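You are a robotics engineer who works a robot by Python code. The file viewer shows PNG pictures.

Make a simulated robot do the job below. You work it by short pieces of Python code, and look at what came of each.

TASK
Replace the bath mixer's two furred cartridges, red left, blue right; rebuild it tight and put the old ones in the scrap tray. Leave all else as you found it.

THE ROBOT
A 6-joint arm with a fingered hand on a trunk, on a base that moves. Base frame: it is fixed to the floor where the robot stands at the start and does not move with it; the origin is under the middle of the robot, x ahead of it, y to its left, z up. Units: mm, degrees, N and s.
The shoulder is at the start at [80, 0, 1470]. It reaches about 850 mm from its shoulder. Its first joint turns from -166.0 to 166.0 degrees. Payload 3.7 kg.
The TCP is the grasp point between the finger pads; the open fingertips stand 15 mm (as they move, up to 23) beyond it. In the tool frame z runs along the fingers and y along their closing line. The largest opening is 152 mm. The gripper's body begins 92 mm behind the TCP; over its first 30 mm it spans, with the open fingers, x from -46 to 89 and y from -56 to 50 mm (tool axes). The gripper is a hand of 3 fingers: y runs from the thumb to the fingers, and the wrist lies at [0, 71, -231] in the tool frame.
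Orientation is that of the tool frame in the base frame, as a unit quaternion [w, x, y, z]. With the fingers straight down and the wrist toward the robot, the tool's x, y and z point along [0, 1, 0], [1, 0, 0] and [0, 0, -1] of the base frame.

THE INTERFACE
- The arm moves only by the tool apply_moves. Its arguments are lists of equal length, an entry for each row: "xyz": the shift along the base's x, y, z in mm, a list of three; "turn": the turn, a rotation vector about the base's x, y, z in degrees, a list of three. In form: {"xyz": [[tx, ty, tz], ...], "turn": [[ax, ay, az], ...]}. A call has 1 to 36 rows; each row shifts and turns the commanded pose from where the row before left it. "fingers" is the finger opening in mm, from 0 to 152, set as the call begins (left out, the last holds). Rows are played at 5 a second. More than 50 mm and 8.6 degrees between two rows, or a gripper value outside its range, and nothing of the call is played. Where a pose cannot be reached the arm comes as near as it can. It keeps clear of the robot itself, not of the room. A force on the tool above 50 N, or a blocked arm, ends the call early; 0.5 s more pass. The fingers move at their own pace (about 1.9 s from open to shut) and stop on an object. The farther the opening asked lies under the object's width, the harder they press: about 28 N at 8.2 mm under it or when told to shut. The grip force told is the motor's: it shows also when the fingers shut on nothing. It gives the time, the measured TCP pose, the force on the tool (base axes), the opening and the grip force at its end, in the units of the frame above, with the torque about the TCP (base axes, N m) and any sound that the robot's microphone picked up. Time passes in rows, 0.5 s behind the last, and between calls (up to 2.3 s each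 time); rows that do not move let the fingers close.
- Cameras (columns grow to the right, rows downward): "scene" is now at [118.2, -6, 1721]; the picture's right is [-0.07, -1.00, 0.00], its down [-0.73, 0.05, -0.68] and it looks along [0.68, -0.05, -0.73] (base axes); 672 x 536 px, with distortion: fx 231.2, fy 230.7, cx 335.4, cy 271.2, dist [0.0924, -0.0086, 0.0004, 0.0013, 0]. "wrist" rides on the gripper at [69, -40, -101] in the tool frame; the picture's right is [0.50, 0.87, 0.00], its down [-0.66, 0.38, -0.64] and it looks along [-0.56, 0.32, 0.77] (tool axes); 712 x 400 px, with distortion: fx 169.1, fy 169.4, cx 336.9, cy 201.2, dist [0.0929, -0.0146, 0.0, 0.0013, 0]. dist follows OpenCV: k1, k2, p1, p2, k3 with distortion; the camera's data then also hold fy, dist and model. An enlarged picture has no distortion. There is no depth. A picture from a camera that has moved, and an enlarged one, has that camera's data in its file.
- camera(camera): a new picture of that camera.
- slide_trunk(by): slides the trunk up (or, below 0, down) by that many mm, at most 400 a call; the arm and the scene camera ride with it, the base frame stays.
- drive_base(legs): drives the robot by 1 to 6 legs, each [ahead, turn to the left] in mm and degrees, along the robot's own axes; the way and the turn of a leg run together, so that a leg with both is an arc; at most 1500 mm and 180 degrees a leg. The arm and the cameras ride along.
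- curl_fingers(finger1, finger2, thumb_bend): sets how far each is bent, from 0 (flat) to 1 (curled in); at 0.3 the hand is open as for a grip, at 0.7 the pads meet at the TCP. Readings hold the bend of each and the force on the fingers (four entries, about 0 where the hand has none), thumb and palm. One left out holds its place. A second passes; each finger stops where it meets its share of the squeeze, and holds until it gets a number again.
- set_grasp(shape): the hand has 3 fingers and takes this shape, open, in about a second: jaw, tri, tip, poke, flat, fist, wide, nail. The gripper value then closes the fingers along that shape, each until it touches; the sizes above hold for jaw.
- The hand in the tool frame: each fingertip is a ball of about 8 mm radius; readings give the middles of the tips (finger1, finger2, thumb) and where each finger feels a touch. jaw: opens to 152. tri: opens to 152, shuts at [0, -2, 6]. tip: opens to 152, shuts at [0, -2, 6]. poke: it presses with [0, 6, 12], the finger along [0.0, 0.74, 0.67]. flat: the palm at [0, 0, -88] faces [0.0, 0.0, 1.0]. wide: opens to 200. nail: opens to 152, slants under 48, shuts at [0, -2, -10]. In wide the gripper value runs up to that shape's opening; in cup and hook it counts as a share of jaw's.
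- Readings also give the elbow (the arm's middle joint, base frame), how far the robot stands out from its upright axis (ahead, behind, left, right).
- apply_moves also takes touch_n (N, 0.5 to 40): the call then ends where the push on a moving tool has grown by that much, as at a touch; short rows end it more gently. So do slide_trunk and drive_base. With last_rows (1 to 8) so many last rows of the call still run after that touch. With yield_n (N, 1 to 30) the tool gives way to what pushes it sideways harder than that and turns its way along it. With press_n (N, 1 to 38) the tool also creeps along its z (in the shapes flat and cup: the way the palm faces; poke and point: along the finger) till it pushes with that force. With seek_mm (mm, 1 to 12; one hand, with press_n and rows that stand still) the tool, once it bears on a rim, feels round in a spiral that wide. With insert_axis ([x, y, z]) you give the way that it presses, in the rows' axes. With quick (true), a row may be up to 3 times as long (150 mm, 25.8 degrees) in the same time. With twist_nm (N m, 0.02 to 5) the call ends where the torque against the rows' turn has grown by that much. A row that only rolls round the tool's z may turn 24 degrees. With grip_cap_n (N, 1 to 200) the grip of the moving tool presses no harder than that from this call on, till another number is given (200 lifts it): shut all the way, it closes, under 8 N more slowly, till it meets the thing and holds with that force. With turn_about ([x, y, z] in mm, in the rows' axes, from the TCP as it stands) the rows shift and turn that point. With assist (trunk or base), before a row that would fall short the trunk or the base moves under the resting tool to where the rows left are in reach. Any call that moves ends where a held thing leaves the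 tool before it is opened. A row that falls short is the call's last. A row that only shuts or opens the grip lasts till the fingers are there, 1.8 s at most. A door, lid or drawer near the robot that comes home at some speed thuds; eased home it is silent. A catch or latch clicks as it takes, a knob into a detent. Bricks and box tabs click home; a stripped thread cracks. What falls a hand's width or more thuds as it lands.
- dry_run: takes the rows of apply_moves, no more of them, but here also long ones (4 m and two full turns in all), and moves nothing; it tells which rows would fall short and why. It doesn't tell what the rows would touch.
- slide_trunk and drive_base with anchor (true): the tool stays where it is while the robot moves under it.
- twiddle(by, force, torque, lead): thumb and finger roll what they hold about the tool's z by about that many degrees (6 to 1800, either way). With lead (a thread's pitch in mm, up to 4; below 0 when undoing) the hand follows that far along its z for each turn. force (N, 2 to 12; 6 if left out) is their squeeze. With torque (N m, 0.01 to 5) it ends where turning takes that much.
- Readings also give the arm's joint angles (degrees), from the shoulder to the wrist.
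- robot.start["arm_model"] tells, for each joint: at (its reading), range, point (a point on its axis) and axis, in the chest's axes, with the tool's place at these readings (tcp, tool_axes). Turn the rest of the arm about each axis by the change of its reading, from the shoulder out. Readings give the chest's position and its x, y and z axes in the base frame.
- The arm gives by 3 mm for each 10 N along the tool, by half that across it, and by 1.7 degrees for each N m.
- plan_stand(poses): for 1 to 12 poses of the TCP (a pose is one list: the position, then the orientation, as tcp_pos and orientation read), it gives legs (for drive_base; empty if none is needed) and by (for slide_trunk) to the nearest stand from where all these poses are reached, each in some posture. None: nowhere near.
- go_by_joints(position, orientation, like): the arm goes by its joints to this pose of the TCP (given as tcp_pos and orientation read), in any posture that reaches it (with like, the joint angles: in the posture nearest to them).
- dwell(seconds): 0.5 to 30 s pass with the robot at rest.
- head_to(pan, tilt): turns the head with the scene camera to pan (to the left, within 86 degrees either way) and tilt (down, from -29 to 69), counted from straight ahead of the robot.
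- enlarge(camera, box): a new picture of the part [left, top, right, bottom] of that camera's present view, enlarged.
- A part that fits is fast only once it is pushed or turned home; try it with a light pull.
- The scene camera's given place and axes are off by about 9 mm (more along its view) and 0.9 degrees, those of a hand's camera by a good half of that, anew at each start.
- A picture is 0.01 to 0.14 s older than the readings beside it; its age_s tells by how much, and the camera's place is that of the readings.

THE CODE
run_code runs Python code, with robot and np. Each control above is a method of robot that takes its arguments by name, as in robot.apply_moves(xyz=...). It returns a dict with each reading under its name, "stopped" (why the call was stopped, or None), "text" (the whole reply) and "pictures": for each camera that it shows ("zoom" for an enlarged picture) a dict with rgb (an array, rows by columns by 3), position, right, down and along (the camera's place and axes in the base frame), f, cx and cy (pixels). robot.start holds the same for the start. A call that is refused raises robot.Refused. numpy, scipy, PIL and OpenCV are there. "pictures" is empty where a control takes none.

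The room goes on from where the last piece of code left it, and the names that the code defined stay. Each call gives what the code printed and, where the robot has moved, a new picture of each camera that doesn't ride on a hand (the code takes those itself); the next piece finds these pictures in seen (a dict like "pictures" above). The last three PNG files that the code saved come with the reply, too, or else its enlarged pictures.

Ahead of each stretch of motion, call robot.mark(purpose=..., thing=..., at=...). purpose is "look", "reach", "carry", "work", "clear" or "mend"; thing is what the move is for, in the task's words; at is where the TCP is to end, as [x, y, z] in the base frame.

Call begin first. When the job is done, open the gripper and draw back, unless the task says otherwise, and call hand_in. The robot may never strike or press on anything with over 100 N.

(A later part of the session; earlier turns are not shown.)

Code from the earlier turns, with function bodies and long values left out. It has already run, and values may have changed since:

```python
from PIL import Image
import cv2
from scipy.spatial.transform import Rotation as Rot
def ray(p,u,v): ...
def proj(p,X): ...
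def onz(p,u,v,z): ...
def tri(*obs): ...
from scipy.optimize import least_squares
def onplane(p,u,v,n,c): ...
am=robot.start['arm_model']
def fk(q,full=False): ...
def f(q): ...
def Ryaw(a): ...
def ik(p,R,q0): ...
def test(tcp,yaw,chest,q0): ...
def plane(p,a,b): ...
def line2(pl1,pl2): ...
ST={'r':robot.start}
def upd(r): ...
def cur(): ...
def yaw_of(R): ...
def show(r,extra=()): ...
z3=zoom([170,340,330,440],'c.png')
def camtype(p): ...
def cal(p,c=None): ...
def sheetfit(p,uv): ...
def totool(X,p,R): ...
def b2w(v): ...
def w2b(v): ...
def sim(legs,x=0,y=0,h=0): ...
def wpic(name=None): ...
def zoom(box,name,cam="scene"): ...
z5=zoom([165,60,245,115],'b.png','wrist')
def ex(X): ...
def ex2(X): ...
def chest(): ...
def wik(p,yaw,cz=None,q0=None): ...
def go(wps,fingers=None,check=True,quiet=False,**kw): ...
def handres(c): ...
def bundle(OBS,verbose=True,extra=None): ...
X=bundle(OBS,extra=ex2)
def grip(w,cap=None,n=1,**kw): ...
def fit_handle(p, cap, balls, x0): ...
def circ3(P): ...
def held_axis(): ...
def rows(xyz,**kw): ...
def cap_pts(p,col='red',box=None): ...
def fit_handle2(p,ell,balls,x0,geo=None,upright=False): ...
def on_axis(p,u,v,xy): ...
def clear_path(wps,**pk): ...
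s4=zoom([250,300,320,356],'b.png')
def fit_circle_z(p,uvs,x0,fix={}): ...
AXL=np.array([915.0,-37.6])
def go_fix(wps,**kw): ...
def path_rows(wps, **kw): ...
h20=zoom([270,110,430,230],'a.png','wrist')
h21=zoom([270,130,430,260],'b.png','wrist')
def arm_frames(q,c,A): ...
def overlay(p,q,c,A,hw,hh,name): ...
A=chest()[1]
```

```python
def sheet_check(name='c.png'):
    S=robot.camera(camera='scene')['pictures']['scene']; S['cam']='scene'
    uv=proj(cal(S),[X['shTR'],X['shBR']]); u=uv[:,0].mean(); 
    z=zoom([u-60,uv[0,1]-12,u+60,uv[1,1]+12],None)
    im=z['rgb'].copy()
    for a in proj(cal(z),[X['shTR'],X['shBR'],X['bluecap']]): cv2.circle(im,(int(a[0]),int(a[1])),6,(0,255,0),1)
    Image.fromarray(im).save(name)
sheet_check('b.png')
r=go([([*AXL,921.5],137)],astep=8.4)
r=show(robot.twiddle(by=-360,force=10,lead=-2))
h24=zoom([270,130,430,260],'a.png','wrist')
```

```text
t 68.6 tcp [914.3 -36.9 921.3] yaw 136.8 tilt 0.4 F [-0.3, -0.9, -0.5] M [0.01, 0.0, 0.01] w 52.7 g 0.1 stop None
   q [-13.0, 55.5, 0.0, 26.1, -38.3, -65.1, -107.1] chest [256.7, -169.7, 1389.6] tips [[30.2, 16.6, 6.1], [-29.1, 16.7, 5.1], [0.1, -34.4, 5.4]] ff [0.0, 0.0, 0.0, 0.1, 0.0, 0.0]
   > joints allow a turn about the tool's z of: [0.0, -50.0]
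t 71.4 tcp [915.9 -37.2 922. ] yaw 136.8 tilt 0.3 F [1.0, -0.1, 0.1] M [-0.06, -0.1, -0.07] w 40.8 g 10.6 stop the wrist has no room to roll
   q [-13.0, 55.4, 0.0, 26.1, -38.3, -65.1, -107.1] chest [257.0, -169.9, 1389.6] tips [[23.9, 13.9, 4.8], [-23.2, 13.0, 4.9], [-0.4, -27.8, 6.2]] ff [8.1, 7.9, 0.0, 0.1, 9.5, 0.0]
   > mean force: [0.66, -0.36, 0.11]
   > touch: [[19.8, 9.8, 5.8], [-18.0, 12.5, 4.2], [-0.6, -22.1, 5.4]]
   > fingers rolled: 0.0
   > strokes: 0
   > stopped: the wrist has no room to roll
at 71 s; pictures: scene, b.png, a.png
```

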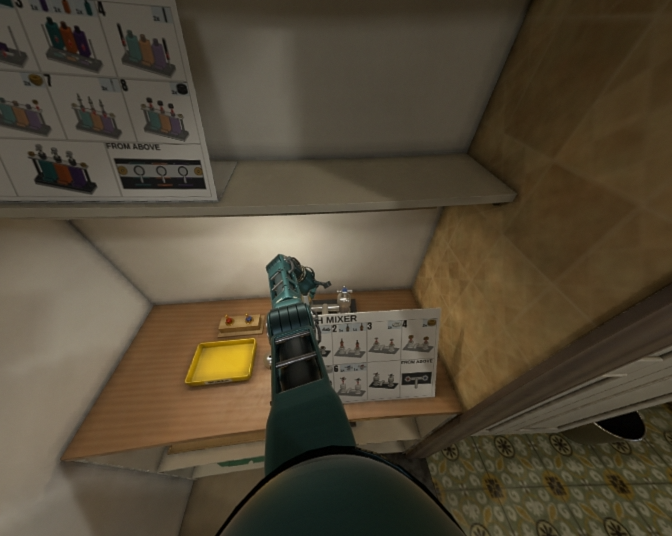

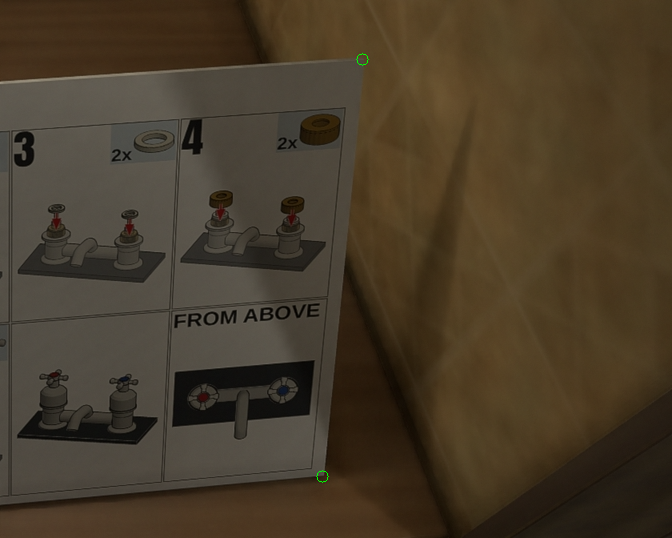

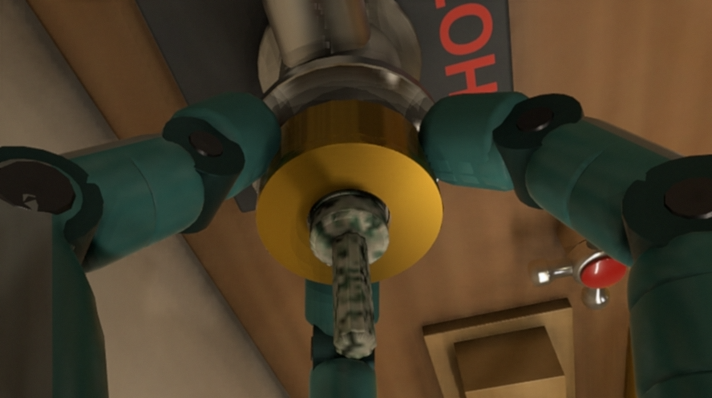

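```python
def brief(r,tag=''):
    upd(r); p,R=cur(); ax,c,rad=held_axis()
    extra=[l for l in r['text'].splitlines() if l.startswith(('heard','stopped'))]
    print(tag,'t',r['t'],p,'yaw %.1f'%(yaw_of(R)%360),'F',r['wrist_force'],'Mz',r['moment'][2],'w',r['gripper_width'],'g',r['grip_force'],'ax',ax,'c',c,*extra)
    return r
def turn_stroke(deg,dz,w=33,n=6,**kw):
    wts=np.ones(n); wts[0]=wts[-1]=0.85 if abs(deg)/n<8.1 else 1; wts/=wts.sum()
    xyz=[[0,0,0]]+[[0,0,float(dz*k)] for k in wts]; turn=[[0,0,0]]+[[0,0,float(deg*k)] for k in wts]
    return brief(robot.apply_moves(xyz=xyz,turn=turn,fingers=w,**kw),'turn')
def back_stroke(deg,d,w=50,n=6):
    wts=np.ones(n)/n
    xyz=[[0,0,0]]+[(np.array(d,float)*k).tolist() for k in wts]; turn=[[0,0,0]]+[[0,0,float(deg*k)] for k in wts]
    return brief(robot.apply_moves(xyz=xyz,turn=turn,fingers=w),'back')
def nut_top(p,ax,zguess,rad=22.2):
    im=p['rgb'].astype(float); r,g,b=im[...,0],im[...,1],im[...,2]
    m=((b<0.42*g)&(g>0.55*r)&(g<0.9*r)&(r>35)).astype(np.uint8)
    m=cv2.morphologyEx(m,cv2.MORPH_OPEN,np.ones((3,3),np.uint8))
    return m
robot.mark(purpose="work",thing="left nut (unscrew it)",at=[*AXL,925])
for i in range(3):
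    turn_stroke(48,1.3)
    if i==2: h25=zoom([290,140,400,250],'a.png','wrist')
    back_stroke(-48,[0,0,-1.0])
h26=zoom([290,140,400,250],'b.png','wrist')
```

```text
turn t 73.3 [915.5 -37.4 921.9] yaw 184.8 F [-0.8, -0.8, -1.2] Mz -0.04 w 40.6 g 26.3 ax [916.4 -37.6 916.6] c [ 0.3 -0.9]
back t 75.7 [915.4 -37.1 922.4] yaw 136.7 F [-0.1, 0.4, -0.2] Mz -0.02 w 51.5 g 0.1 ax [915.3 -37.8 916.8] c [ 0.6 -0.4]
turn t 78.0 [914.7 -38.5 922. ] yaw 184.8 F [-1.9, -2.3, -0.4] Mz -0.05 w 40.5 g 25.9 ax [915.2 -39.4 917. ] c [ 0.9 -0.4]
back t 80.4 [914.8 -38.3 921.8] yaw 136.5 F [0.3, 0.6, -1.0] Mz 0.02 w 48.6 g 0.1 ax [914.8 -38.1 916.1] c [-0.1  0.2]
turn t 82.9 [914.9 -38.8 921.7] yaw 184.8 F [-0.9, -3.9, -0.6] Mz -0.04 w 39.5 g 22.7 ax [915.  -38.5 916.4] c [-0.3 -0.2]
back t 85.6 [915.1 -36.9 922. ] yaw 136.8 F [-0.2, 0.0, 0.2] Mz 0.03 w 49.7 g 0.0 ax [915.1 -36.8 915.8] c [-0.   0.1]
at 86 s; pictures: scene, a.png, b.png
```

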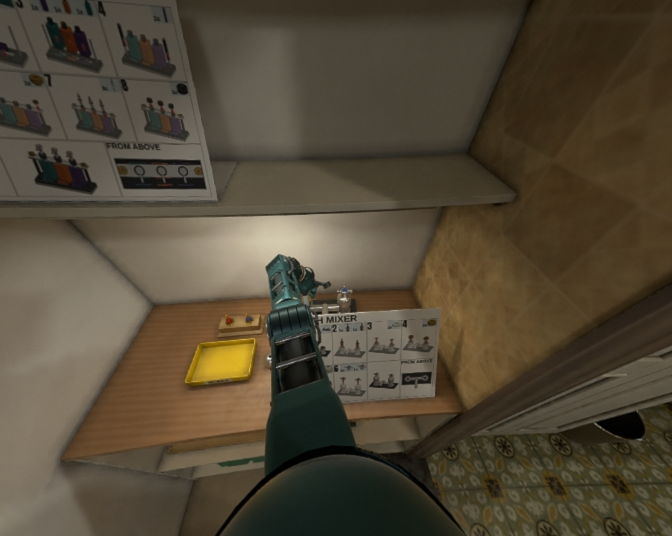

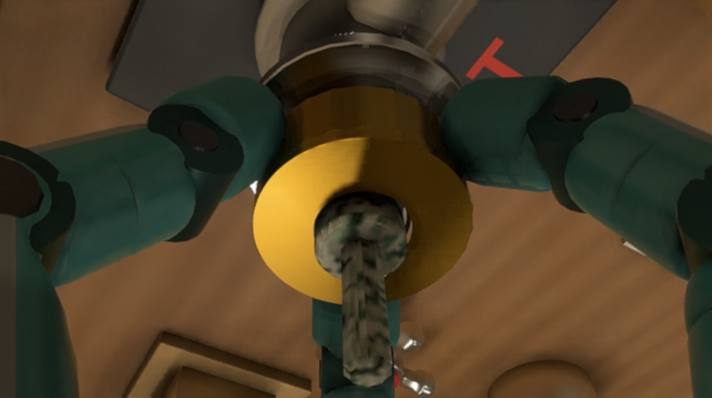

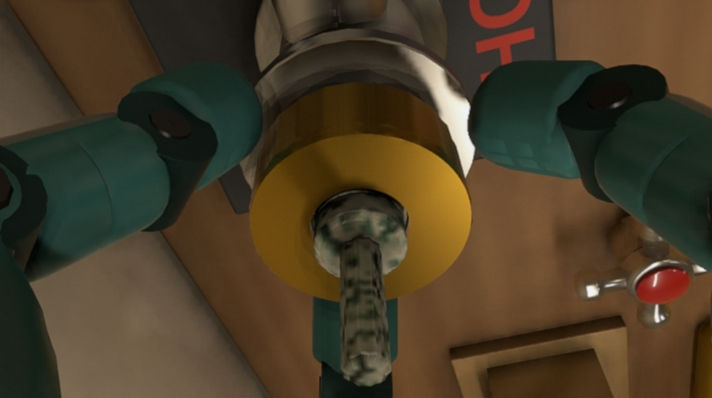

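```python
def edge_pts(p,center,z,rad,angs,win=9,sign=0):
    """find strongest colour edges near the projection of a horizontal circle"""
    from scipy.ndimage import map_coordinates, gaussian_filter
    c=cal(p); im=gaussian_filter(p['rgb'].astype(float),(0.8,0.8,0)); im=np.log(im+12); out=[]
    for a in np.radians(angs):
        d=np.array([np.cos(a),np.sin(a),0]); P=np.r_[center,z]
        u0,u1=proj(c,[P+rad*d,P+(rad+1)*d]); tt=proj(c,[P+rad*d+0.5*np.array([-d[1],d[0],0])])[0]-u0
        n=np.array([-tt[1],tt[0]]); n/=np.linalg.norm(n)
        s=np.arange(-win,win+.1,.25); pts=u0+s[:,None]*n
        if pts.min()<1 or pts[:,0].max()>im.shape[1]-2 or pts[:,1].max()>im.shape[0]-2: continue
        prof=np.stack([map_coordinates(im[...,k],[pts[:,1],pts[:,0]],order=1) for k in range(3)],1)
        g=np.linalg.norm(prof[4:]-prof[:-4],axis=1); k=np.argmax(g)+2
        if g.max()>0.08: out.append(pts[k])
    return np.array(out)
def refine_circle(p,x0,angs=range(0,360,6),fixr=None,fixz=None,win=9,it=3):
    x=np.array(x0,float); c=cal(p)
    for i in range(it):
        E=edge_pts(p,x[:2],x[2],x[3],angs,win if i==0 else 4)
        def f(q): return np.r_[[np.linalg.norm(onz(c,u,v,q[2])[:2]-q[:2])-q[3] for u,v in E],[(q[3]-fixr)*20] if fixr else [],[(q[2]-fixz)*20] if fixz else []]
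        s=least_squares(f,x,loss='cauchy',f_scale=0.15); x=s.x
    return x,round(float(np.mean(np.abs(s.fun)<0.25)),2)
def draw_circles(p,circs,name,scale=1):
    im=p['rgb'].copy(); c=cal(p)
    if scale!=1: im=cv2.resize(im,None,fx=scale,fy=scale,interpolation=cv2.INTER_CUBIC)
    for x in circs:
        t=np.linspace(0,2*np.pi,48,endpoint=False); P=np.stack([x[0]+x[3]*np.cos(t),x[1]+x[3]*np.sin(t),np.full(48,x[2])],1)
        for u,v in proj(c,P): cv2.circle(im,(int(round((u+.5)*scale-.5)),int(round((v+.5)*scale-.5))),1,(0,255,255),-1)
    Image.fromarray(im).save(name)
for h,tip in ((h20,(338,340)),(h21,(354,352)),(h24,(355,340)),(h26,(366,365))):
    x,q=refine_circle(h,[915,-37,924,22.0],fixr=22.0,win=12)
    print(x,q,'tip',on_axis(cal(h),*tip,x[:2]), 'diff',(on_axis(cal(h),*tip,x[:2])[2]-x[2]).round(2))
draw_circles(h26,[x],'a.png')
```

```text
[915.  -38.6 926.9  22. ] 0.82 tip [915.4 -38.4 960.3] diff 33.45
[914.4 -37.3 927.2  22. ] 0.82 tip [915.1 -37.  960.7] diff 33.56
[914.4 -37.5 925.3  22. ] 0.8 tip [914.8 -37.5 959.5] diff 34.21
[915.4 -36.  927.6  22. ] 0.84 tip [915.6 -36.  961.2] diff 33.53
at 86 s; pictures: a.png
```

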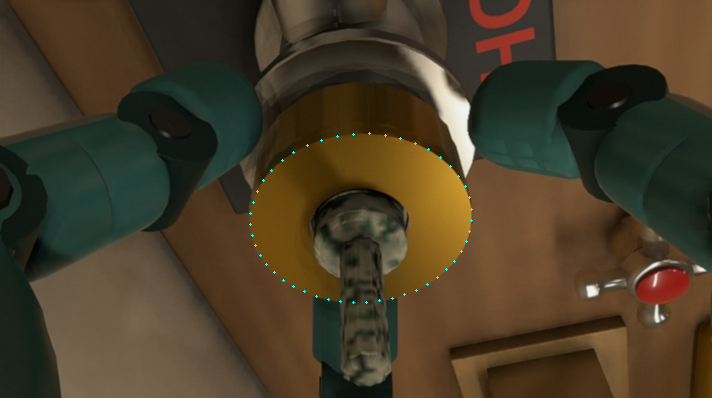

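```python
BOXN=[290,140,400,250]
for i in range(5):
    turn_stroke(48,1.0 if i<4 else 3.5)
    if i<4: back_stroke(-48,[0,0,-0.7])
h27=zoom(BOXN,'a.png','wrist')
for h in (h25,h27):
    x,q=refine_circle(h,[915,-37.5,927,22.0],fixr=22.0,win=12); print(x,q)
```

```text
turn t 87.7 [915.2 -38.1 921.5] yaw 184.9 F [-3.2, -2.1, -0.9] Mz -0.04 w 40.9 g 27.7 ax [916.2 -38.2 916.5] c [ 0.2 -1. ]
back t 91.2 [915.6 -35.  920.8] yaw 136.9 F [-0.5, -0.5, -0.4] Mz 0.04 w 48.1 g 0.0 ax [916.4 -35.7 914.3] c [ 0.  -1.1]
turn t 93.5 [916.  -37.8 920.7] yaw 184.9 F [-2.5, -0.9, -1.8] Mz -0.02 w 38.2 g 18.1 ax [915.7 -38.2 915.1] c [0.4 0.3]
back t 96.2 [916.6 -37.7 922.8] yaw 136.9 F [-0.6, -0.1, -0.4] Mz -0.01 w 51.3 g 0.0 ax [917.2 -37.  916.9] c [-0.9  0.1]
turn t 98.5 [915.1 -38.  921.6] yaw 184.9 F [-3.4, -1.9, -1.4] Mz -0.05 w 40.9 g 27.1 ax [915.3 -38.2 916.5] c [ 0.2 -0.2]
back t 101.0 [914.4 -36.6 923. ] yaw 136.8 F [0.1, -0.9, 0.4] Mz 0.02 w 49.5 g 0.1 ax [914.1 -36.7 916.8] c [0.3 0.2]
turn t 103.6 [916.  -38.2 922.6] yaw 185.0 F [-0.9, -1.4, -0.8] Mz -0.01 w 38.7 g 15.4 ax [917.  -38.4 916.7] c [ 0.3 -0.9]
back t 106.2 [914.6 -36.2 921.6] yaw 136.9 F [0.2, -1.1, -0.3] Mz 0.0 w 50.2 g 0.0 ax [914.7 -35.9 915.4] c [-0.2  0.1]
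turn t 108.6 [915.1 -36.7 921.6] yaw 184.9 F [0.9, 1.7, -7.4] Mz -0.06 w 41.4 g 27.8 ax [915.8 -38.  916.8] c [ 1.3 -0.6]
[914.2 -37.8 926.6  22. ] 0.86
[915.5 -38.1 929.   22. ] 0.91
at 109 s; pictures: scene, a.png
```

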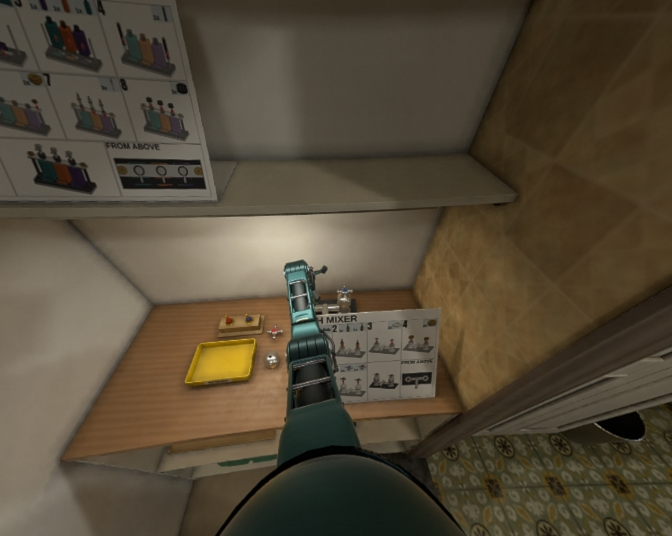

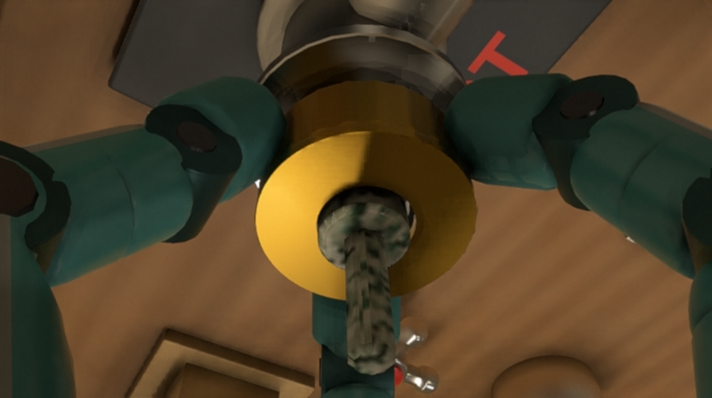

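```python
NST=8
def undo_loop(nmax,deg=48,pull=3.2,rise=0.27):
    global NST
    for i in range(nmax):
        back_stroke(-deg,[0,0,-(pull-rise)])
        r=turn_stroke(deg,pull); NST+=1
        if r['stopped'] or r['wrist_force'][2]>-2.2 or 'heard' in r['text']: return r
r=undo_loop(8); print(NST)
h28=zoom(BOXN,'a.png','wrist')
print(refine_circle(h28,[915,-37.5,930,22.0],fixr=22.0,win=12))
```

```text
back t 111.6 [914.6 -37.3 923. ] yaw 136.8 F [0.3, 0.2, -0.1] Mz 0.05 w 49.4 g 0.1 ax [915.1 -37.7 916.6] c [-0.  -0.6]
turn t 114.1 [915.9 -38.2 922.6] yaw 184.8 F [-1.5, -0.8, -7.8] Mz -0.07 w 40.5 g 26.4 ax [915.9 -39.4 917.6] c [1.2 0.1]
back t 116.9 [915.6 -37.8 923.4] yaw 136.8 F [0.1, -0.3, 0.1] Mz 0.0 w 49.6 g 0.1 ax [915.1 -37.3 916.8] c [-0.   0.8]
turn t 119.1 [915.3 -38.  923.8] yaw 184.6 F [-0.9, -1.7, -7.0] Mz -0.07 w 39.8 g 23.5 ax [915.8 -37.2 918.6] c [-0.8 -0.5]
back t 122.2 [915.6 -36.4 924. ] yaw 136.7 F [0.2, 0.0, 0.4] Mz 0.02 w 50.6 g 0.0 ax [915.9 -37.3 918. ] c [ 0.5 -0.8]
turn t 124.7 [915.3 -36.8 923.8] yaw 184.8 F [-0.3, -2.9, -4.8] Mz -0.07 w 41.1 g 27.5 ax [916.2 -37.9 918.7] c [ 1.1 -0.8]
back t 127.6 [915.5 -36.5 923.5] yaw 137.0 F [-0.5, -0.5, 0.4] Mz 0.01 w 49.3 g 0.1 ax [915.6 -36.7 917.3] c [ 0.1 -0.2]
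turn t 130.0 [915.3 -36.9 923.8] yaw 184.9 F [-1.0, -2.0, -6.5] Mz -0.02 w 40.0 g 24.0 ax [916.3 -37.2 918.4] c [ 0.4 -1. ]
back t 132.9 [916.  -36.4 925.2] yaw 136.9 F [0.1, -0.2, 0.5] Mz 0.03 w 49.9 g 0.0 ax [916.4 -36.9 918.9] c [ 0.1 -0.6]
turn t 134.9 [914.9 -36.6 926.1] yaw 184.9 F [-4.5, -1.4, -4.0] Mz -0.06 w 40.8 g 25.6 ax [915.8 -37.1 920.8] c [ 0.6 -0.9]
back t 138.5 [915.7 -37.6 926.6] yaw 137.0 F [0.7, -0.3, 0.7] Mz 0.0 w 48.8 g 0.0 ax [915.6 -37.1 920.9] c [-0.3  0.5]
turn t 140.8 [915.5 -38.1 926.1] yaw 185.1 F [-1.2, -2.3, -5.2] Mz -0.06 w 39.4 g 23.1 ax [916.5 -38.4 921.4] c [ 0.4 -1. ]
back t 143.9 [915.8 -37.4 926.9] yaw 136.8 F [1.1, 0.4, 0.6] Mz 0.03 w 51.6 g 0.1 ax [916.1 -36.5 920.5] c [-0.8  0.4]
turn t 146.1 [913.1 -37.9 925.2] yaw 184.9 F [-3.9, -0.9, -5.5] Mz -0.01 w 41.6 g 27.9 ax [915.4 -38.1 920.5] c [ 0.4 -2.3]
back t 149.1 [913.8 -36.  927.4] yaw 136.9 F [0.5, -0.8, 0.0] Mz -0.01 w 49.8 g 0.0 ax [914.2 -36.4 921.5] c [ 0.  -0.5]
turn t 151.6 [914.  -38.5 925.7] yaw 184.9 F [-0.8, -1.8, -4.7] Mz -0.06 w 39.3 g 21.6 ax [914.  -38.4 920.3] c [-0.1 -0. ]
16
(array([914.7, -37.9, 930. ,  22. ]), 0.87)
at 152 s; pictures: scene, a.png
```

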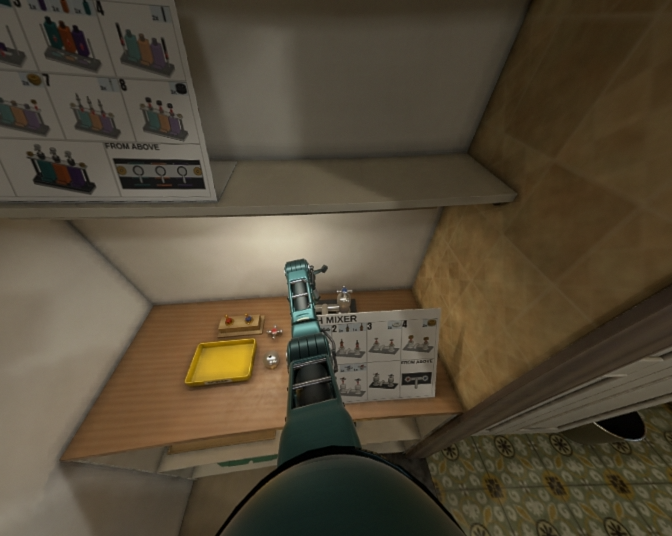

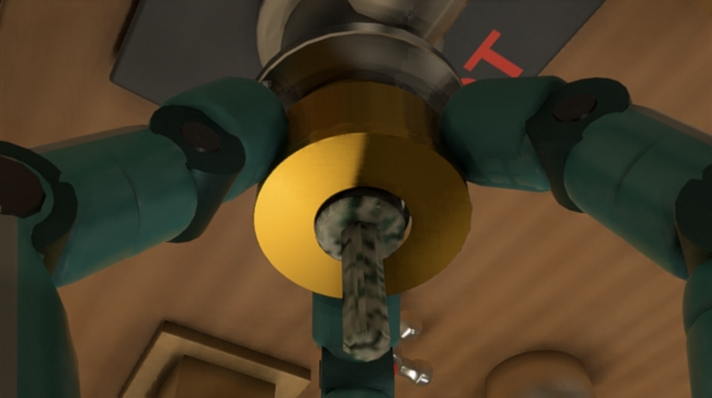

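```python
r=undo_loop(8); print(NST, r['chest position'], r['robot x, y, heading'])
h29=zoom(BOXN,'a.png','wrist')
print(refine_circle(h29,[915,-37.5,932,22.0],fixr=22.0,win=12))
```

```text
back t 154.9 [914.5 -38.1 925.6] yaw 136.7 F [0.6, 0.1, 0.0] Mz 0.0 w 50.4 g 0.0 ax [914.3 -37.5 919.2] c [-0.3  0.5]
turn t 157.4 [914.3 -38.2 925.9] yaw 184.9 F [-1.3, -0.6, -7.9] Mz -0.04 w 39.7 g 23.6 ax [914.4 -38.2 920.8] c [ 0.  -0.1]
back t 160.5 [915.9 -38.8 927. ] yaw 136.8 F [0.5, 0.2, -0.5] Mz 0.0 w 49.6 g 0.2 ax [915.9 -39.5 920.8] c [ 0.5 -0.5]
turn t 162.6 [915.3 -37.7 927. ] yaw 185.0 F [-1.9, -2.6, -8.4] Mz -0.02 w 39.0 g 21.8 ax [916.1 -38.  921.4] c [ 0.4 -0.8]
back t 165.5 [913.2 -37.6 928.2] yaw 136.5 F [0.5, -0.5, 0.6] Mz 0.01 w 51.0 g 0.0 ax [913.3 -37.3 922.2] c [-0.3  0.2]
turn t 167.9 [915.  -38.4 927.3] yaw 185.0 F [-2.5, -2.4, -3.7] Mz 0.0 w 41.0 g 27.1 ax [916.1 -38.6 922.6] c [ 0.3 -1.1]
back t 170.8 [914.7 -38.  928.1] yaw 136.9 F [0.0, -0.1, -0.6] Mz 0.0 w 50.3 g 0.1 ax [913.7 -38.8 922.4] c [1.3 0.2]
turn t 173.2 [914.  -38.1 928.3] yaw 185.0 F [-0.9, -0.9, -5.2] Mz -0.07 w 40.7 g 27.0 ax [914.7 -38.8 923.1] c [ 0.8 -0.6]
back t 176.2 [915.5 -37.4 928.2] yaw 136.8 F [-1.1, 1.0, -0.3] Mz -0.02 w 50.5 g 0.1 ax [915.7 -37.6 922.2] c [ 0.1 -0.3]
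turn t 178.7 [914.3 -38.3 928.2] yaw 184.7 F [-1.1, -0.9, -8.4] Mz -0.08 w 40.7 g 26.9 ax [914.7 -39.3 923.1] c [ 1.  -0.3]
back t 181.6 [916.1 -37.9 928.3] yaw 136.8 F [0.0, -0.1, -0.3] Mz -0.01 w 50.1 g 0.0 ax [916.8 -37.7 922.3] c [-0.6 -0.4]
turn t 183.6 [915.7 -38.3 928.4] yaw 184.8 F [-0.3, -2.8, -8.8] Mz -0.03 w 41.4 g 28.7 ax [916.1 -38.  923.4] c [-0.2 -0.4]
back t 186.5 [914.6 -37.1 929.1] yaw 137.0 F [0.1, -0.3, -0.1] Mz 0.01 w 50.4 g 0.1 ax [914.9 -37.5 923. ] c [ 0.1 -0.5]
turn t 188.7 [915.  -37.4 928.5] yaw 184.9 F [-0.8, -0.9, -6.3] Mz -0.07 w 40.1 g 24.1 ax [915.2 -38.2 923.9] c [ 0.8 -0.1]
back t 191.9 [916.7 -37.4 930.7] yaw 136.7 F [0.4, 0.8, 0.1] Mz 0.0 w 49.5 g 0.0 ax [916.3 -38.1 924.7] c [ 0.8 -0.2]
turn t 194.4 [916.4 -37.9 930.8] yaw 184.9 F [-1.6, -2.3, -4.7] Mz -0.09 w 38.8 g 19.1 ax [917.  -37.2 925.4] c [-0.6 -0.6]
Traceback (most recent call last):
  File "code58", line 2, in <module>
    r=undo_loop(8); print(NST, r['chest position'], r['robot x, y, heading'])
                               ~^^^^^^^^^^^^^^^^^^
TypeError: 'NoneType' object is not subscriptable
at 194 s; pictures: scene
```

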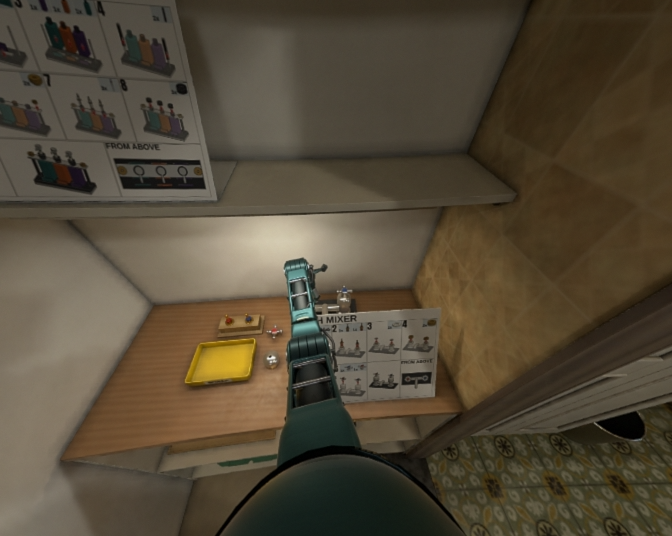

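```python
h29=zoom(BOXN,'a.png','wrist')
print(refine_circle(h29,[915,-37.5,932,22.0],fixr=22.0,win=12)); print(ST['r']['text'])
```

```text
(array([913.9, -37.6, 933.3,  22. ]), 0.9)
t: 194.4
tcp_pos: [916.4, -37.9, 930.8]
orientation: [-0.001, 0.737, -0.676, -0.002]
wrist_force: [-1.6, -2.3, -4.7]
moment: [-0.05, 0.02, -0.09]
gripper_width: 38.8
grip_force: 19.1
shape: tip
bend: [0.6, 0.61, 0.6]
finger forces: [18.0, 15.6, 0.0, 0.1, 17.2, 0.0]
fingertips: [[22.2, 13.2, 5.7], [-23.4, 13.2, 4.7], [-0.6, -27.3, 5.9]]
touch: [[19.0, 9.5, 6.1], [-18.3, 11.1, 4.6], [-1.3, -22.5, 5.8]]
joint angles: [-7.9, 43.0, 0.0, 53.9, -6.0, -57.4, -170.4]
elbow: [588.6, -103.3, 1161.6]
joints allow a turn about the tool's z of: [50.0, 0.0]
trunk travel left (down, up): [-750.0, 90.0]
robot x, y, heading: [254.5, -171.4, 5.1]
stands out: [739.0, 268.0, 304.0, 304.0]
chest position: [257.1, -170.5, 1389.2]
chest axes: [[0.9959, 0.0903, -0.0004], [-0.0903, 0.9959, 0.0004], [0.0005, -0.0004, 1.0]]
head pan, tilt: [-3.9, 46.9]
at 194 s; pictures: a.png
```

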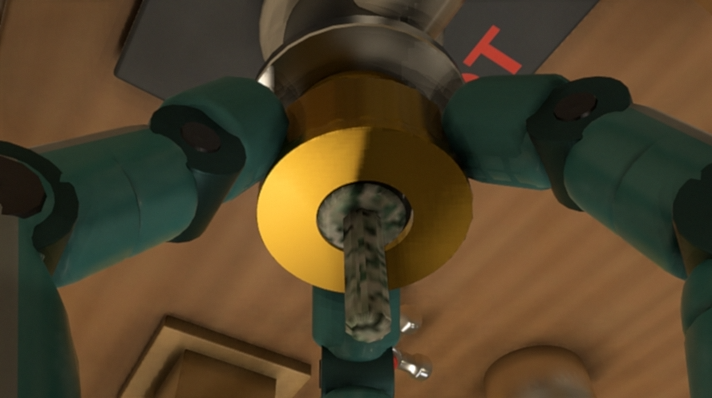

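```python
def undo_loop(nmax,deg=48,pull=3.2,rise=0.0):
    global NST
    for i in range(nmax):
        back_stroke(-deg,[0,0,-(pull-rise)])
        r=turn_stroke(deg,pull); NST+=1
        if r['stopped'] or r['wrist_force'][2]>-2.2 or 'heard' in r['text']: break
    return r
r=undo_loop(7); print(NST)
h30=zoom(BOXN,'a.png','wrist')
print(refine_circle(h30,[915,-37.5,935,22.0],fixr=22.0,win=12))
```

```text
back t 197.5 [914.8 -36.4 930. ] yaw 136.9 F [-0.7, 0.4, -1.0] Mz 0.0 w 49.3 g 0.1 ax [915.3 -36.8 923.2] c [ 0.  -0.7]
turn t 199.5 [915.5 -37.3 930.7] yaw 185.0 F [-3.7, -1.3, -5.5] Mz -0.04 w 40.0 g 23.7 ax [916.6 -37.7 925.2] c [ 0.5 -1.1]
back t 202.8 [915.8 -37.1 932.5] yaw 136.8 F [0.6, 0.3, 0.7] Mz 0.01 w 48.7 g 0.0 ax [915.9 -36.9 926.6] c [-0.2  0. ]
turn t 205.1 [915.8 -37.4 932.2] yaw 184.9 F [0.0, -2.8, -4.6] Mz -0.04 w 38.5 g 19.1 ax [915.9 -37.1 926.9] c [-0.3 -0.2]
back t 208.2 [916.1 -36.9 930.8] yaw 136.9 F [-0.6, 0.3, -0.4] Mz 0.0 w 48.5 g 0.1 ax [916.6 -37.  924.6] c [-0.3 -0.4]
turn t 210.3 [916.3 -37.1 930.1] yaw 184.8 F [-1.0, -1.3, -6.5] Mz -0.03 w 39.3 g 21.3 ax [915.9 -37.6 924.8] c [0.5 0.4]
back t 213.3 [915.1 -39.  932.7] yaw 136.7 F [-0.5, 1.0, -0.9] Mz 0.0 w 49.1 g 0.1 ax [914.6 -39.1 926.7] c [0.4 0.3]
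turn t 215.8 [915.4 -39.2 932.5] yaw 185.2 F [-1.2, -2.9, -2.0] Mz -0.03 w 38.3 g 18.2 ax [914.3 -39.6 926.7] c [0.3 1.1]
28
(array([914.6, -37. , 932.5,  22. ]), 0.88)
at 216 s; pictures: scene, a.png
```

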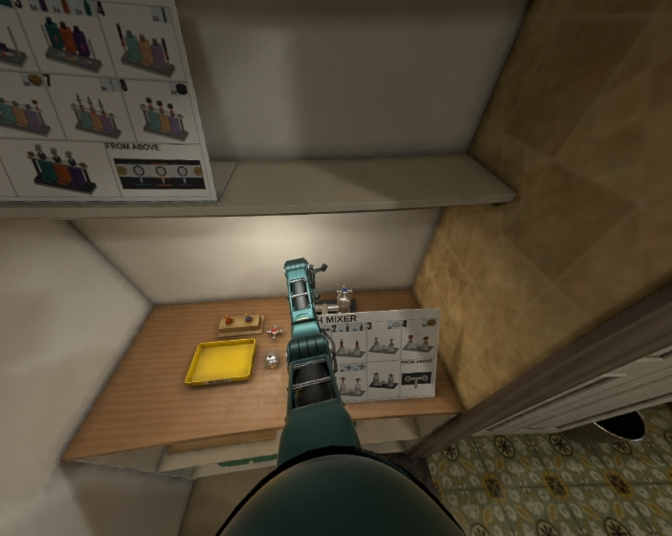

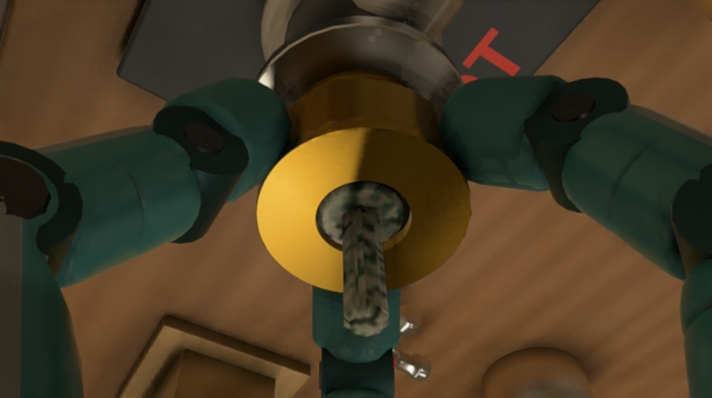

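```python
r=rows([[0,0,2],[0,0,3],[0,0,3]],touch_n=5)
h31=zoom(BOXN,'a.png','wrist')
```

```text
t 216.9 tcp [915.2 -39.2 932.7] yaw -174.8 tilt 0.2 F [-1.0, -3.3, -2.3] M [-0.03, 0.02, -0.02] w 38.2 g 17.6 stop stopped in row 3: the force on the tool changed by as much as was asked; the commanded pose now lies on the row's line, as far along as the tool got
   q [-8.0, 42.6, 0.0, 55.0, -6.1, -57.8, -170.7] chest [257.7, -170.8, 1391.6] tips [[23.9, 12.9, 6.4], [-23.4, 12.8, 4.8], [0.6, -25.3, 6.3]] ff [16.1, 14.4, 0.1, 0.0, 15.7, 0.0]
   > touch: [[19.1, 10.8, 5.9], [-18.2, 10.9, 5.7], [0.3, -20.7, 6.6]]
   > joints allow a turn about the tool's z of: [50.0, 0.0]
   > stopped in row 3: the force on the tool changed by as much as was asked; the commanded pose now lies on the row's line, as far along as the tool got
at 217 s; pictures: scene, a.png
```

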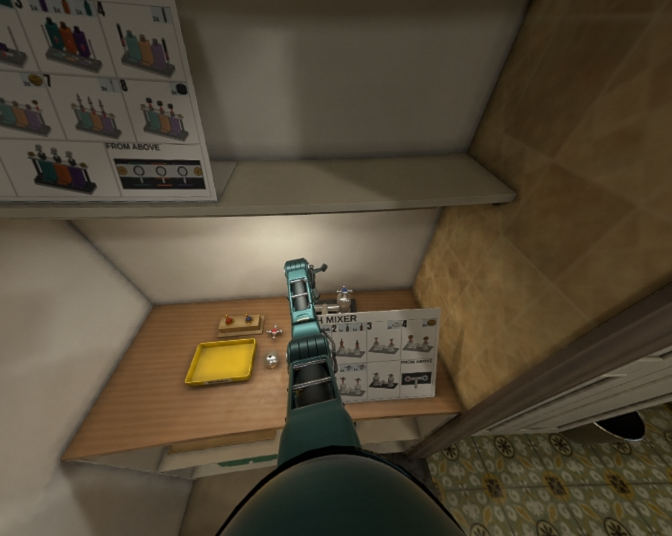

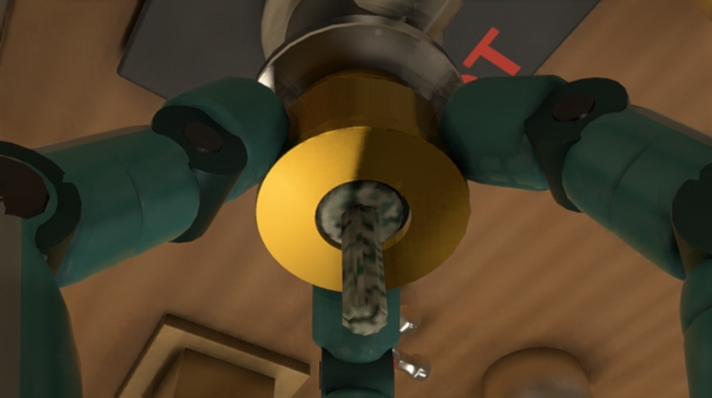

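```python
def z_of_circle(p,xy,rad,z0,angs,win=6):
    c=cal(p); z=z0
    for i in range(3):
        E=edge_pts(p,xy,z,rad,angs,win if i==0 else 3)
        s=least_squares(lambda q:[np.linalg.norm(onz(c,u,v,q[0])[:2]-xy)-rad for u,v in E],[z],loss='cauchy',f_scale=0.2); z=s.x[0]
    return z
tiles=[]
for h,n,z0 in ((h25,3,927),(h27,8,929),(h28,16,930),(h29,24,933),(h30,28,933),(h31,28,933)):
    x,q=refine_circle(h,[915,-37.5,z0,22.0],fixr=22.0,win=12)
    # stem tip: last stem pixel down the picture
    tiles.append(h['rgb'][0:398,280:450])
    print(n,np.round(x,2),q)
Image.fromarray(np.hstack(tiles)).resize((1530,597),Image.LANCZOS).save('a.png')
```

```text
3 [914.2 -37.8 926.6  22. ] 0.86
8 [915.5 -38.1 929.   22. ] 0.91
16 [914.7 -37.9 930.   22. ] 0.87
24 [913.9 -37.6 933.2  22. ] 0.9
28 [914.6 -37.  932.5  22. ] 0.87
28 [914.7 -37.1 932.5  22. ] 0.9
at 217 s; pictures: a.png
```

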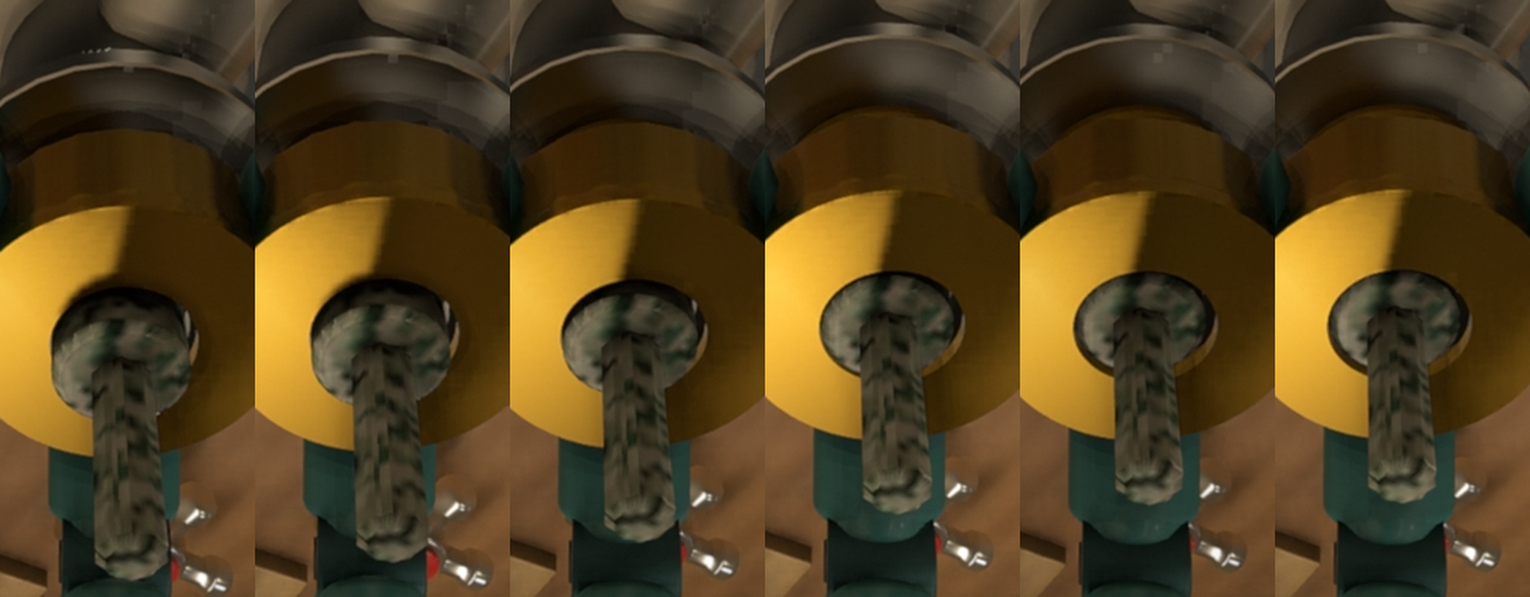

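```python
back_stroke(-48,[0,0,-1.5]); r=turn_stroke(48,3.2); NST+=1
if r['wrist_force'][2]<-2.2: r=undo_loop(6)
print(NST)
h32=zoom(BOXN,'a.png','wrist')
print(refine_circle(h32,[915,-37.5,935,22.0],fixr=22.0,win=12))
```

```text
back t 219.6 [915.6 -37.1 931.9] yaw 136.7 F [0.2, -0.2, 0.7] Mz 0.01 w 50.8 g 0.1 ax [915.1 -38.3 925.6] c [ 1.2 -0.4]
turn t 221.7 [913.9 -37.6 931.1] yaw 184.8 F [-3.5, -0.8, -6.0] Mz -0.03 w 41.8 g 28.0 ax [914.6 -37.9 926.2] c [ 0.4 -0.7]
back t 224.6 [913.8 -37.4 931.6] yaw 136.9 F [0.0, -0.2, -0.2] Mz 0.02 w 48.3 g 0.2 ax [913.7 -37.3 925.4] c [0.  0.2]
turn t 226.8 [915.5 -38.6 932.2] yaw 184.9 F [-3.5, -2.1, -5.3] Mz -0.02 w 39.9 g 24.1 ax [916.2 -39.  927.2] c [ 0.4 -0.7]
back t 229.7 [914.6 -35.7 932. ] yaw 136.9 F [0.2, 1.1, 0.3] Mz -0.01 w 49.2 g 0.0 ax [913.8 -35.8 926. ] c [0.6 0.5]
turn t 232.4 [914.3 -35.1 938. ] yaw 184.9 F [-0.4, -0.3, -1.1] Mz -0.02 w 38.3 g 12.5 ax [914.2 -35.8 932.3] c [0.7 0.1]
31
(array([915.4, -35.9, 937.3,  22. ]), 0.9)
at 232 s; pictures: scene, a.png
```

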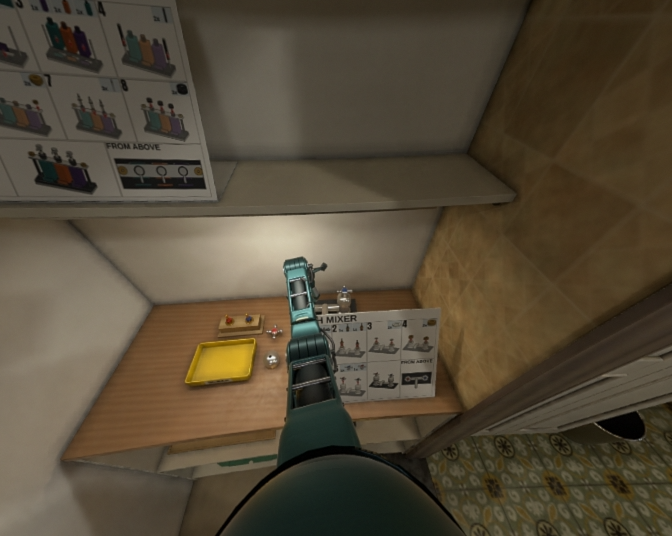

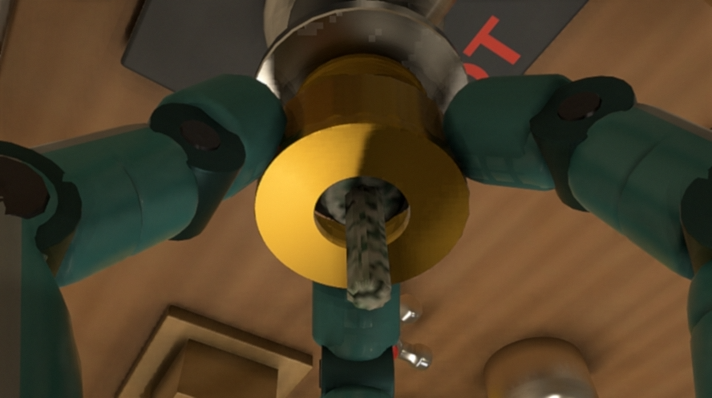

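```python
p0=cur()[0]
PN=b2w([615,12,0])[:2]
robot.mark(purpose="carry",thing="left nut (park it on the bench)",at=[*PN,850])
wps=[([*AXL,960],184),([*AXL,992],184),([*b2w([850,-35,0])[:2],1000],186),([*b2w([720,10,0])[:2],960],192),([*PN,900],195),([*PN,862],195)]
clear_path(wps)
r=go(wps,step=36)
r=rows([[0,0,-3]]*7,touch_n=2.5)
h33=zoom(BOXN,'a.png','wrist')
s8=zoom([288,282,324,318],'b.png')
```

```text
max ik err 0.0 min clearance 58.0 78.0 q end [ -41.3    0.9    0.   106.1  -20.6  -72.5 -148.4]
t 235.9 tcp [612.6  69.5 861. ] yaw -165.2 tilt 0.4 F [0.8, -0.5, -1.7] M [0.0, 0.02, 0.0] w 38.1 g 17.7 stop None
   q [-40.7, 0.9, 0.0, 106.0, -20.1, -72.6, -148.7] chest [255.5, -170.6, 1390.4] tips [[23.0, 13.2, 4.6], [-23.3, 13.7, 6.0], [-0.4, -27.4, 6.2]] ff [14.5, 15.1, 0.0, 0.1, 16.8, 0.0]
   > touch: [[18.2, 11.5, 4.7], [-18.7, 10.2, 6.2], [1.0, -22.3, 6.3]]
   > joints allow a turn about the tool's z of: [70.0, -20.0]
t 237.8 tcp [611.   70.8 845. ] yaw -165.2 tilt 0.4 F [0.2, 0.2, 0.3] M [0.0, -0.04, 0.01] w 38.2 g 17.4 stop stopped in row 7: the force on the tool changed by as much as was asked; the commanded pose now lies on the row's line, as far along as the tool got
   q [-40.7, 0.3, 0.0, 103.4, -20.5, -69.5, -147.5] chest [255.6, -170.5, 1390.3] tips [[23.0, 13.2, 4.6], [-23.3, 13.7, 6.0], [-0.4, -27.4, 6.2]] ff [14.7, 16.1, 0.0, 0.0, 17.8, 0.0]
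   > touch: [[18.4, 10.4, 5.2], [-17.8, 10.0, 6.4], [1.3, -21.8, 5.3]]
   > joints allow a turn about the tool's z of: [80.0, -20.0]
   > stopped in row 7: the force on the tool changed by as much as was asked; the commanded pose now lies on the row's line, as far along as the tool got
at 238 s; pictures: scene, a.png, b.png
```

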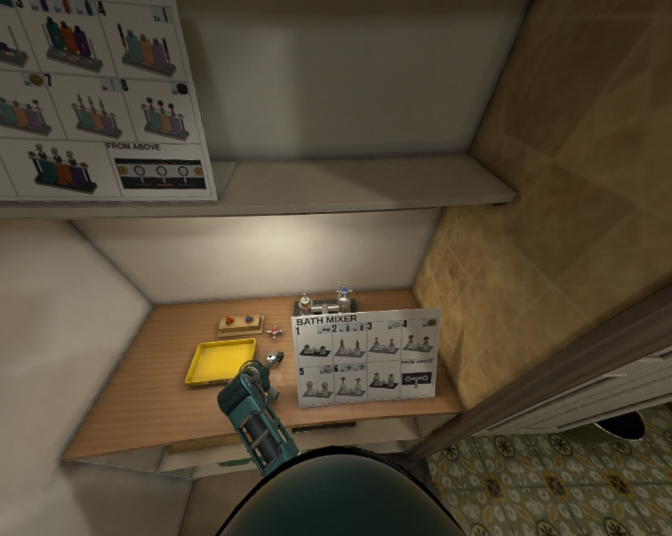

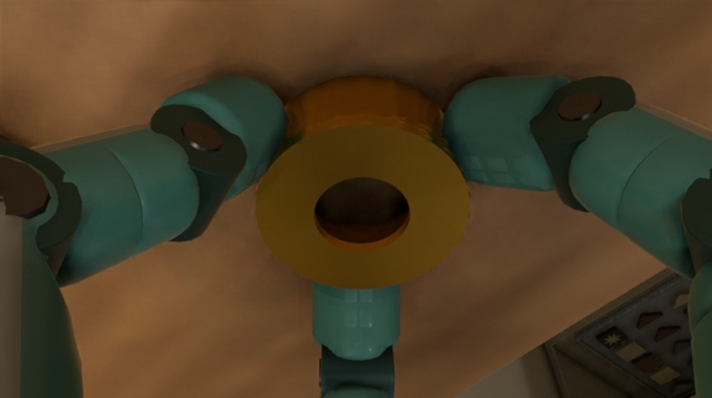

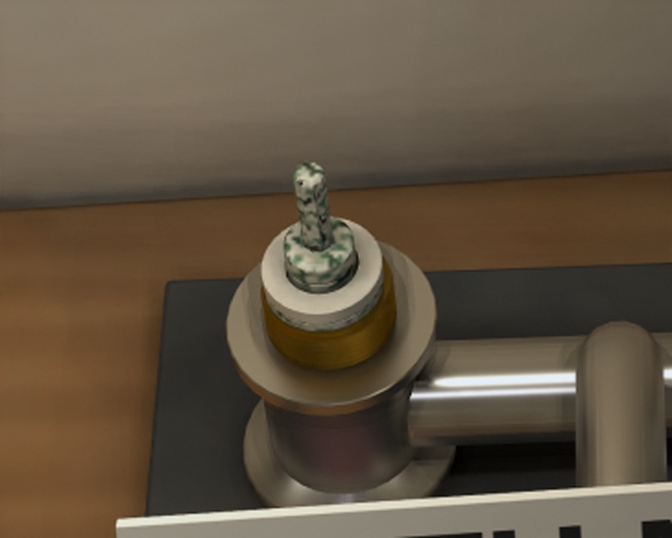

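```python
NUTP=held_axis()[0].copy(); print(NUTP, refine_circle(h33,[*NUTP[:2],845,22.0],fixr=22.0,win=12))
s9=zoom([296,290,316,312],'a.png')
fx={0:(915,1),1:(-37.6,1)}
print('washer top',fit_circle_z(s8,[(261,268),(272,297),(322,315),(368,296),(384,262),(368,230),(280,231)],[*AXL,915,16],fx))
print('washer inner',fit_circle_z(s8,[(286,268),(298,287),(321,294),(346,286),(358,262)],[*AXL,915,10],fx))
print('washer bottom',fit_circle_z(s8,[(275,306),(300,321),(323,324),(350,318),(372,303)],[*AXL,912,16],{**fx,3:(16,1)}))
print('flange bottom',fit_circle_z(s8,[(275,313),(300,328),(323,331),(350,325),(374,308)],[*AXL,910,16],{**fx,3:(16,1)}))
print('collar bottom',fit_circle_z(s8,[(270,338),(295,362),(330,369),(368,357),(393,330),(397,300)],[*AXL,900,18],fx))
print('body flange',fit_circle_z(s8,[(227,325),(245,372),(290,400),(335,405),(390,388),(428,350),(437,310),(415,262)],[*AXL,900,27],fx))
print('neck top',fit_circle_z(s8,[(283,250),(295,272),(320,280),(345,270),(355,245)],[*AXL,930,10],fx))
print('stem top',on_axis(cal(s8),310,176,AXL))
# new cartridge dimensions
bt=X['bluetop']; fb={0:(bt[0],1),1:(bt[1],1)}
print('new flange top',fit_circle_z(z5,[(281,125),(300,93),(335,86),(390,104),(440,150),(464,215),(455,265),(420,284),(375,277)],[*bt[:2],872,16],fb))
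print('new neck top',fit_circle_z(z5,[(272,178),(283,148),(310,140),(350,160),(380,200),(385,235),(365,258),(330,254)],[*bt[:2],888,9],fb))
print('new neck bottom',fit_circle_z(z5,[(345,132),(385,146),(415,180),(426,212),(415,240)],[*bt[:2],872,9],fb))
```

```text
[611.3  71.2 839.4] (array([610.9,  71.1, 847.1,  22. ]), 0.89)
washer top (array([915. , -37.8, 922.3,  15.9]), array([-0.2, -0.2,  0. ,  0.2,  0.1, -0.2,  0.3,  0. , -0.2]))
washer inner (array([915. , -37.8, 922.2,   9.2]), array([ 0.1, -0.3, -0. ,  0.2, -0. ,  0. , -0.2]))
washer bottom (array([915.1, -38. , 918.4,  15.9]), array([-0.3, -0.1,  0. ,  0.1,  0.1,  0.1, -0.4, -0.1]))
flange bottom (array([915.1, -37.9, 915.5,  15.9]), array([-0.2, -0.1,  0. ,  0.1,  0.1,  0.1, -0.3, -0.1]))
collar bottom (array([915.1, -38.2, 900.8,  17.4]), array([-0.3, -0.1,  0.1,  0. ,  0. ,  0.2,  0.1, -0.6]))
body flange (array([915.2, -38.3, 898.9,  27.5]), array([ 0. , -0.3, -0.3,  0. ,  0.3,  0.3,  0. ,  0. ,  0.2, -0.7]))
neck top (array([915. , -37.7, 928.4,   9.2]), array([ 0.2, -0.4,  0.2,  0.1, -0.1,  0. , -0.1]))
stem top [915.1 -38.1 959.1]
new flange top (array([855.1, 171.5, 870.8,  15.6]), array([-0. ,  0.2, -0.2, -0.1,  0.3, -0.2,  0.1, -0. ,  0. , -0.1,  0.1]))
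new neck top (array([855.1, 171.5, 884.8,   9. ]), array([ 0.1, -0.1,  0. , -0.1,  0. ,  0.1,  0. , -0. , -0.1,  0.1]))
new neck bottom (array([855. , 171.6, 871.9,   9. ]), array([-0.1, -0.1, -0.1,  0.2,  0.1, -0.2,  0.3]))
at 238 s; pictures: a.png
```

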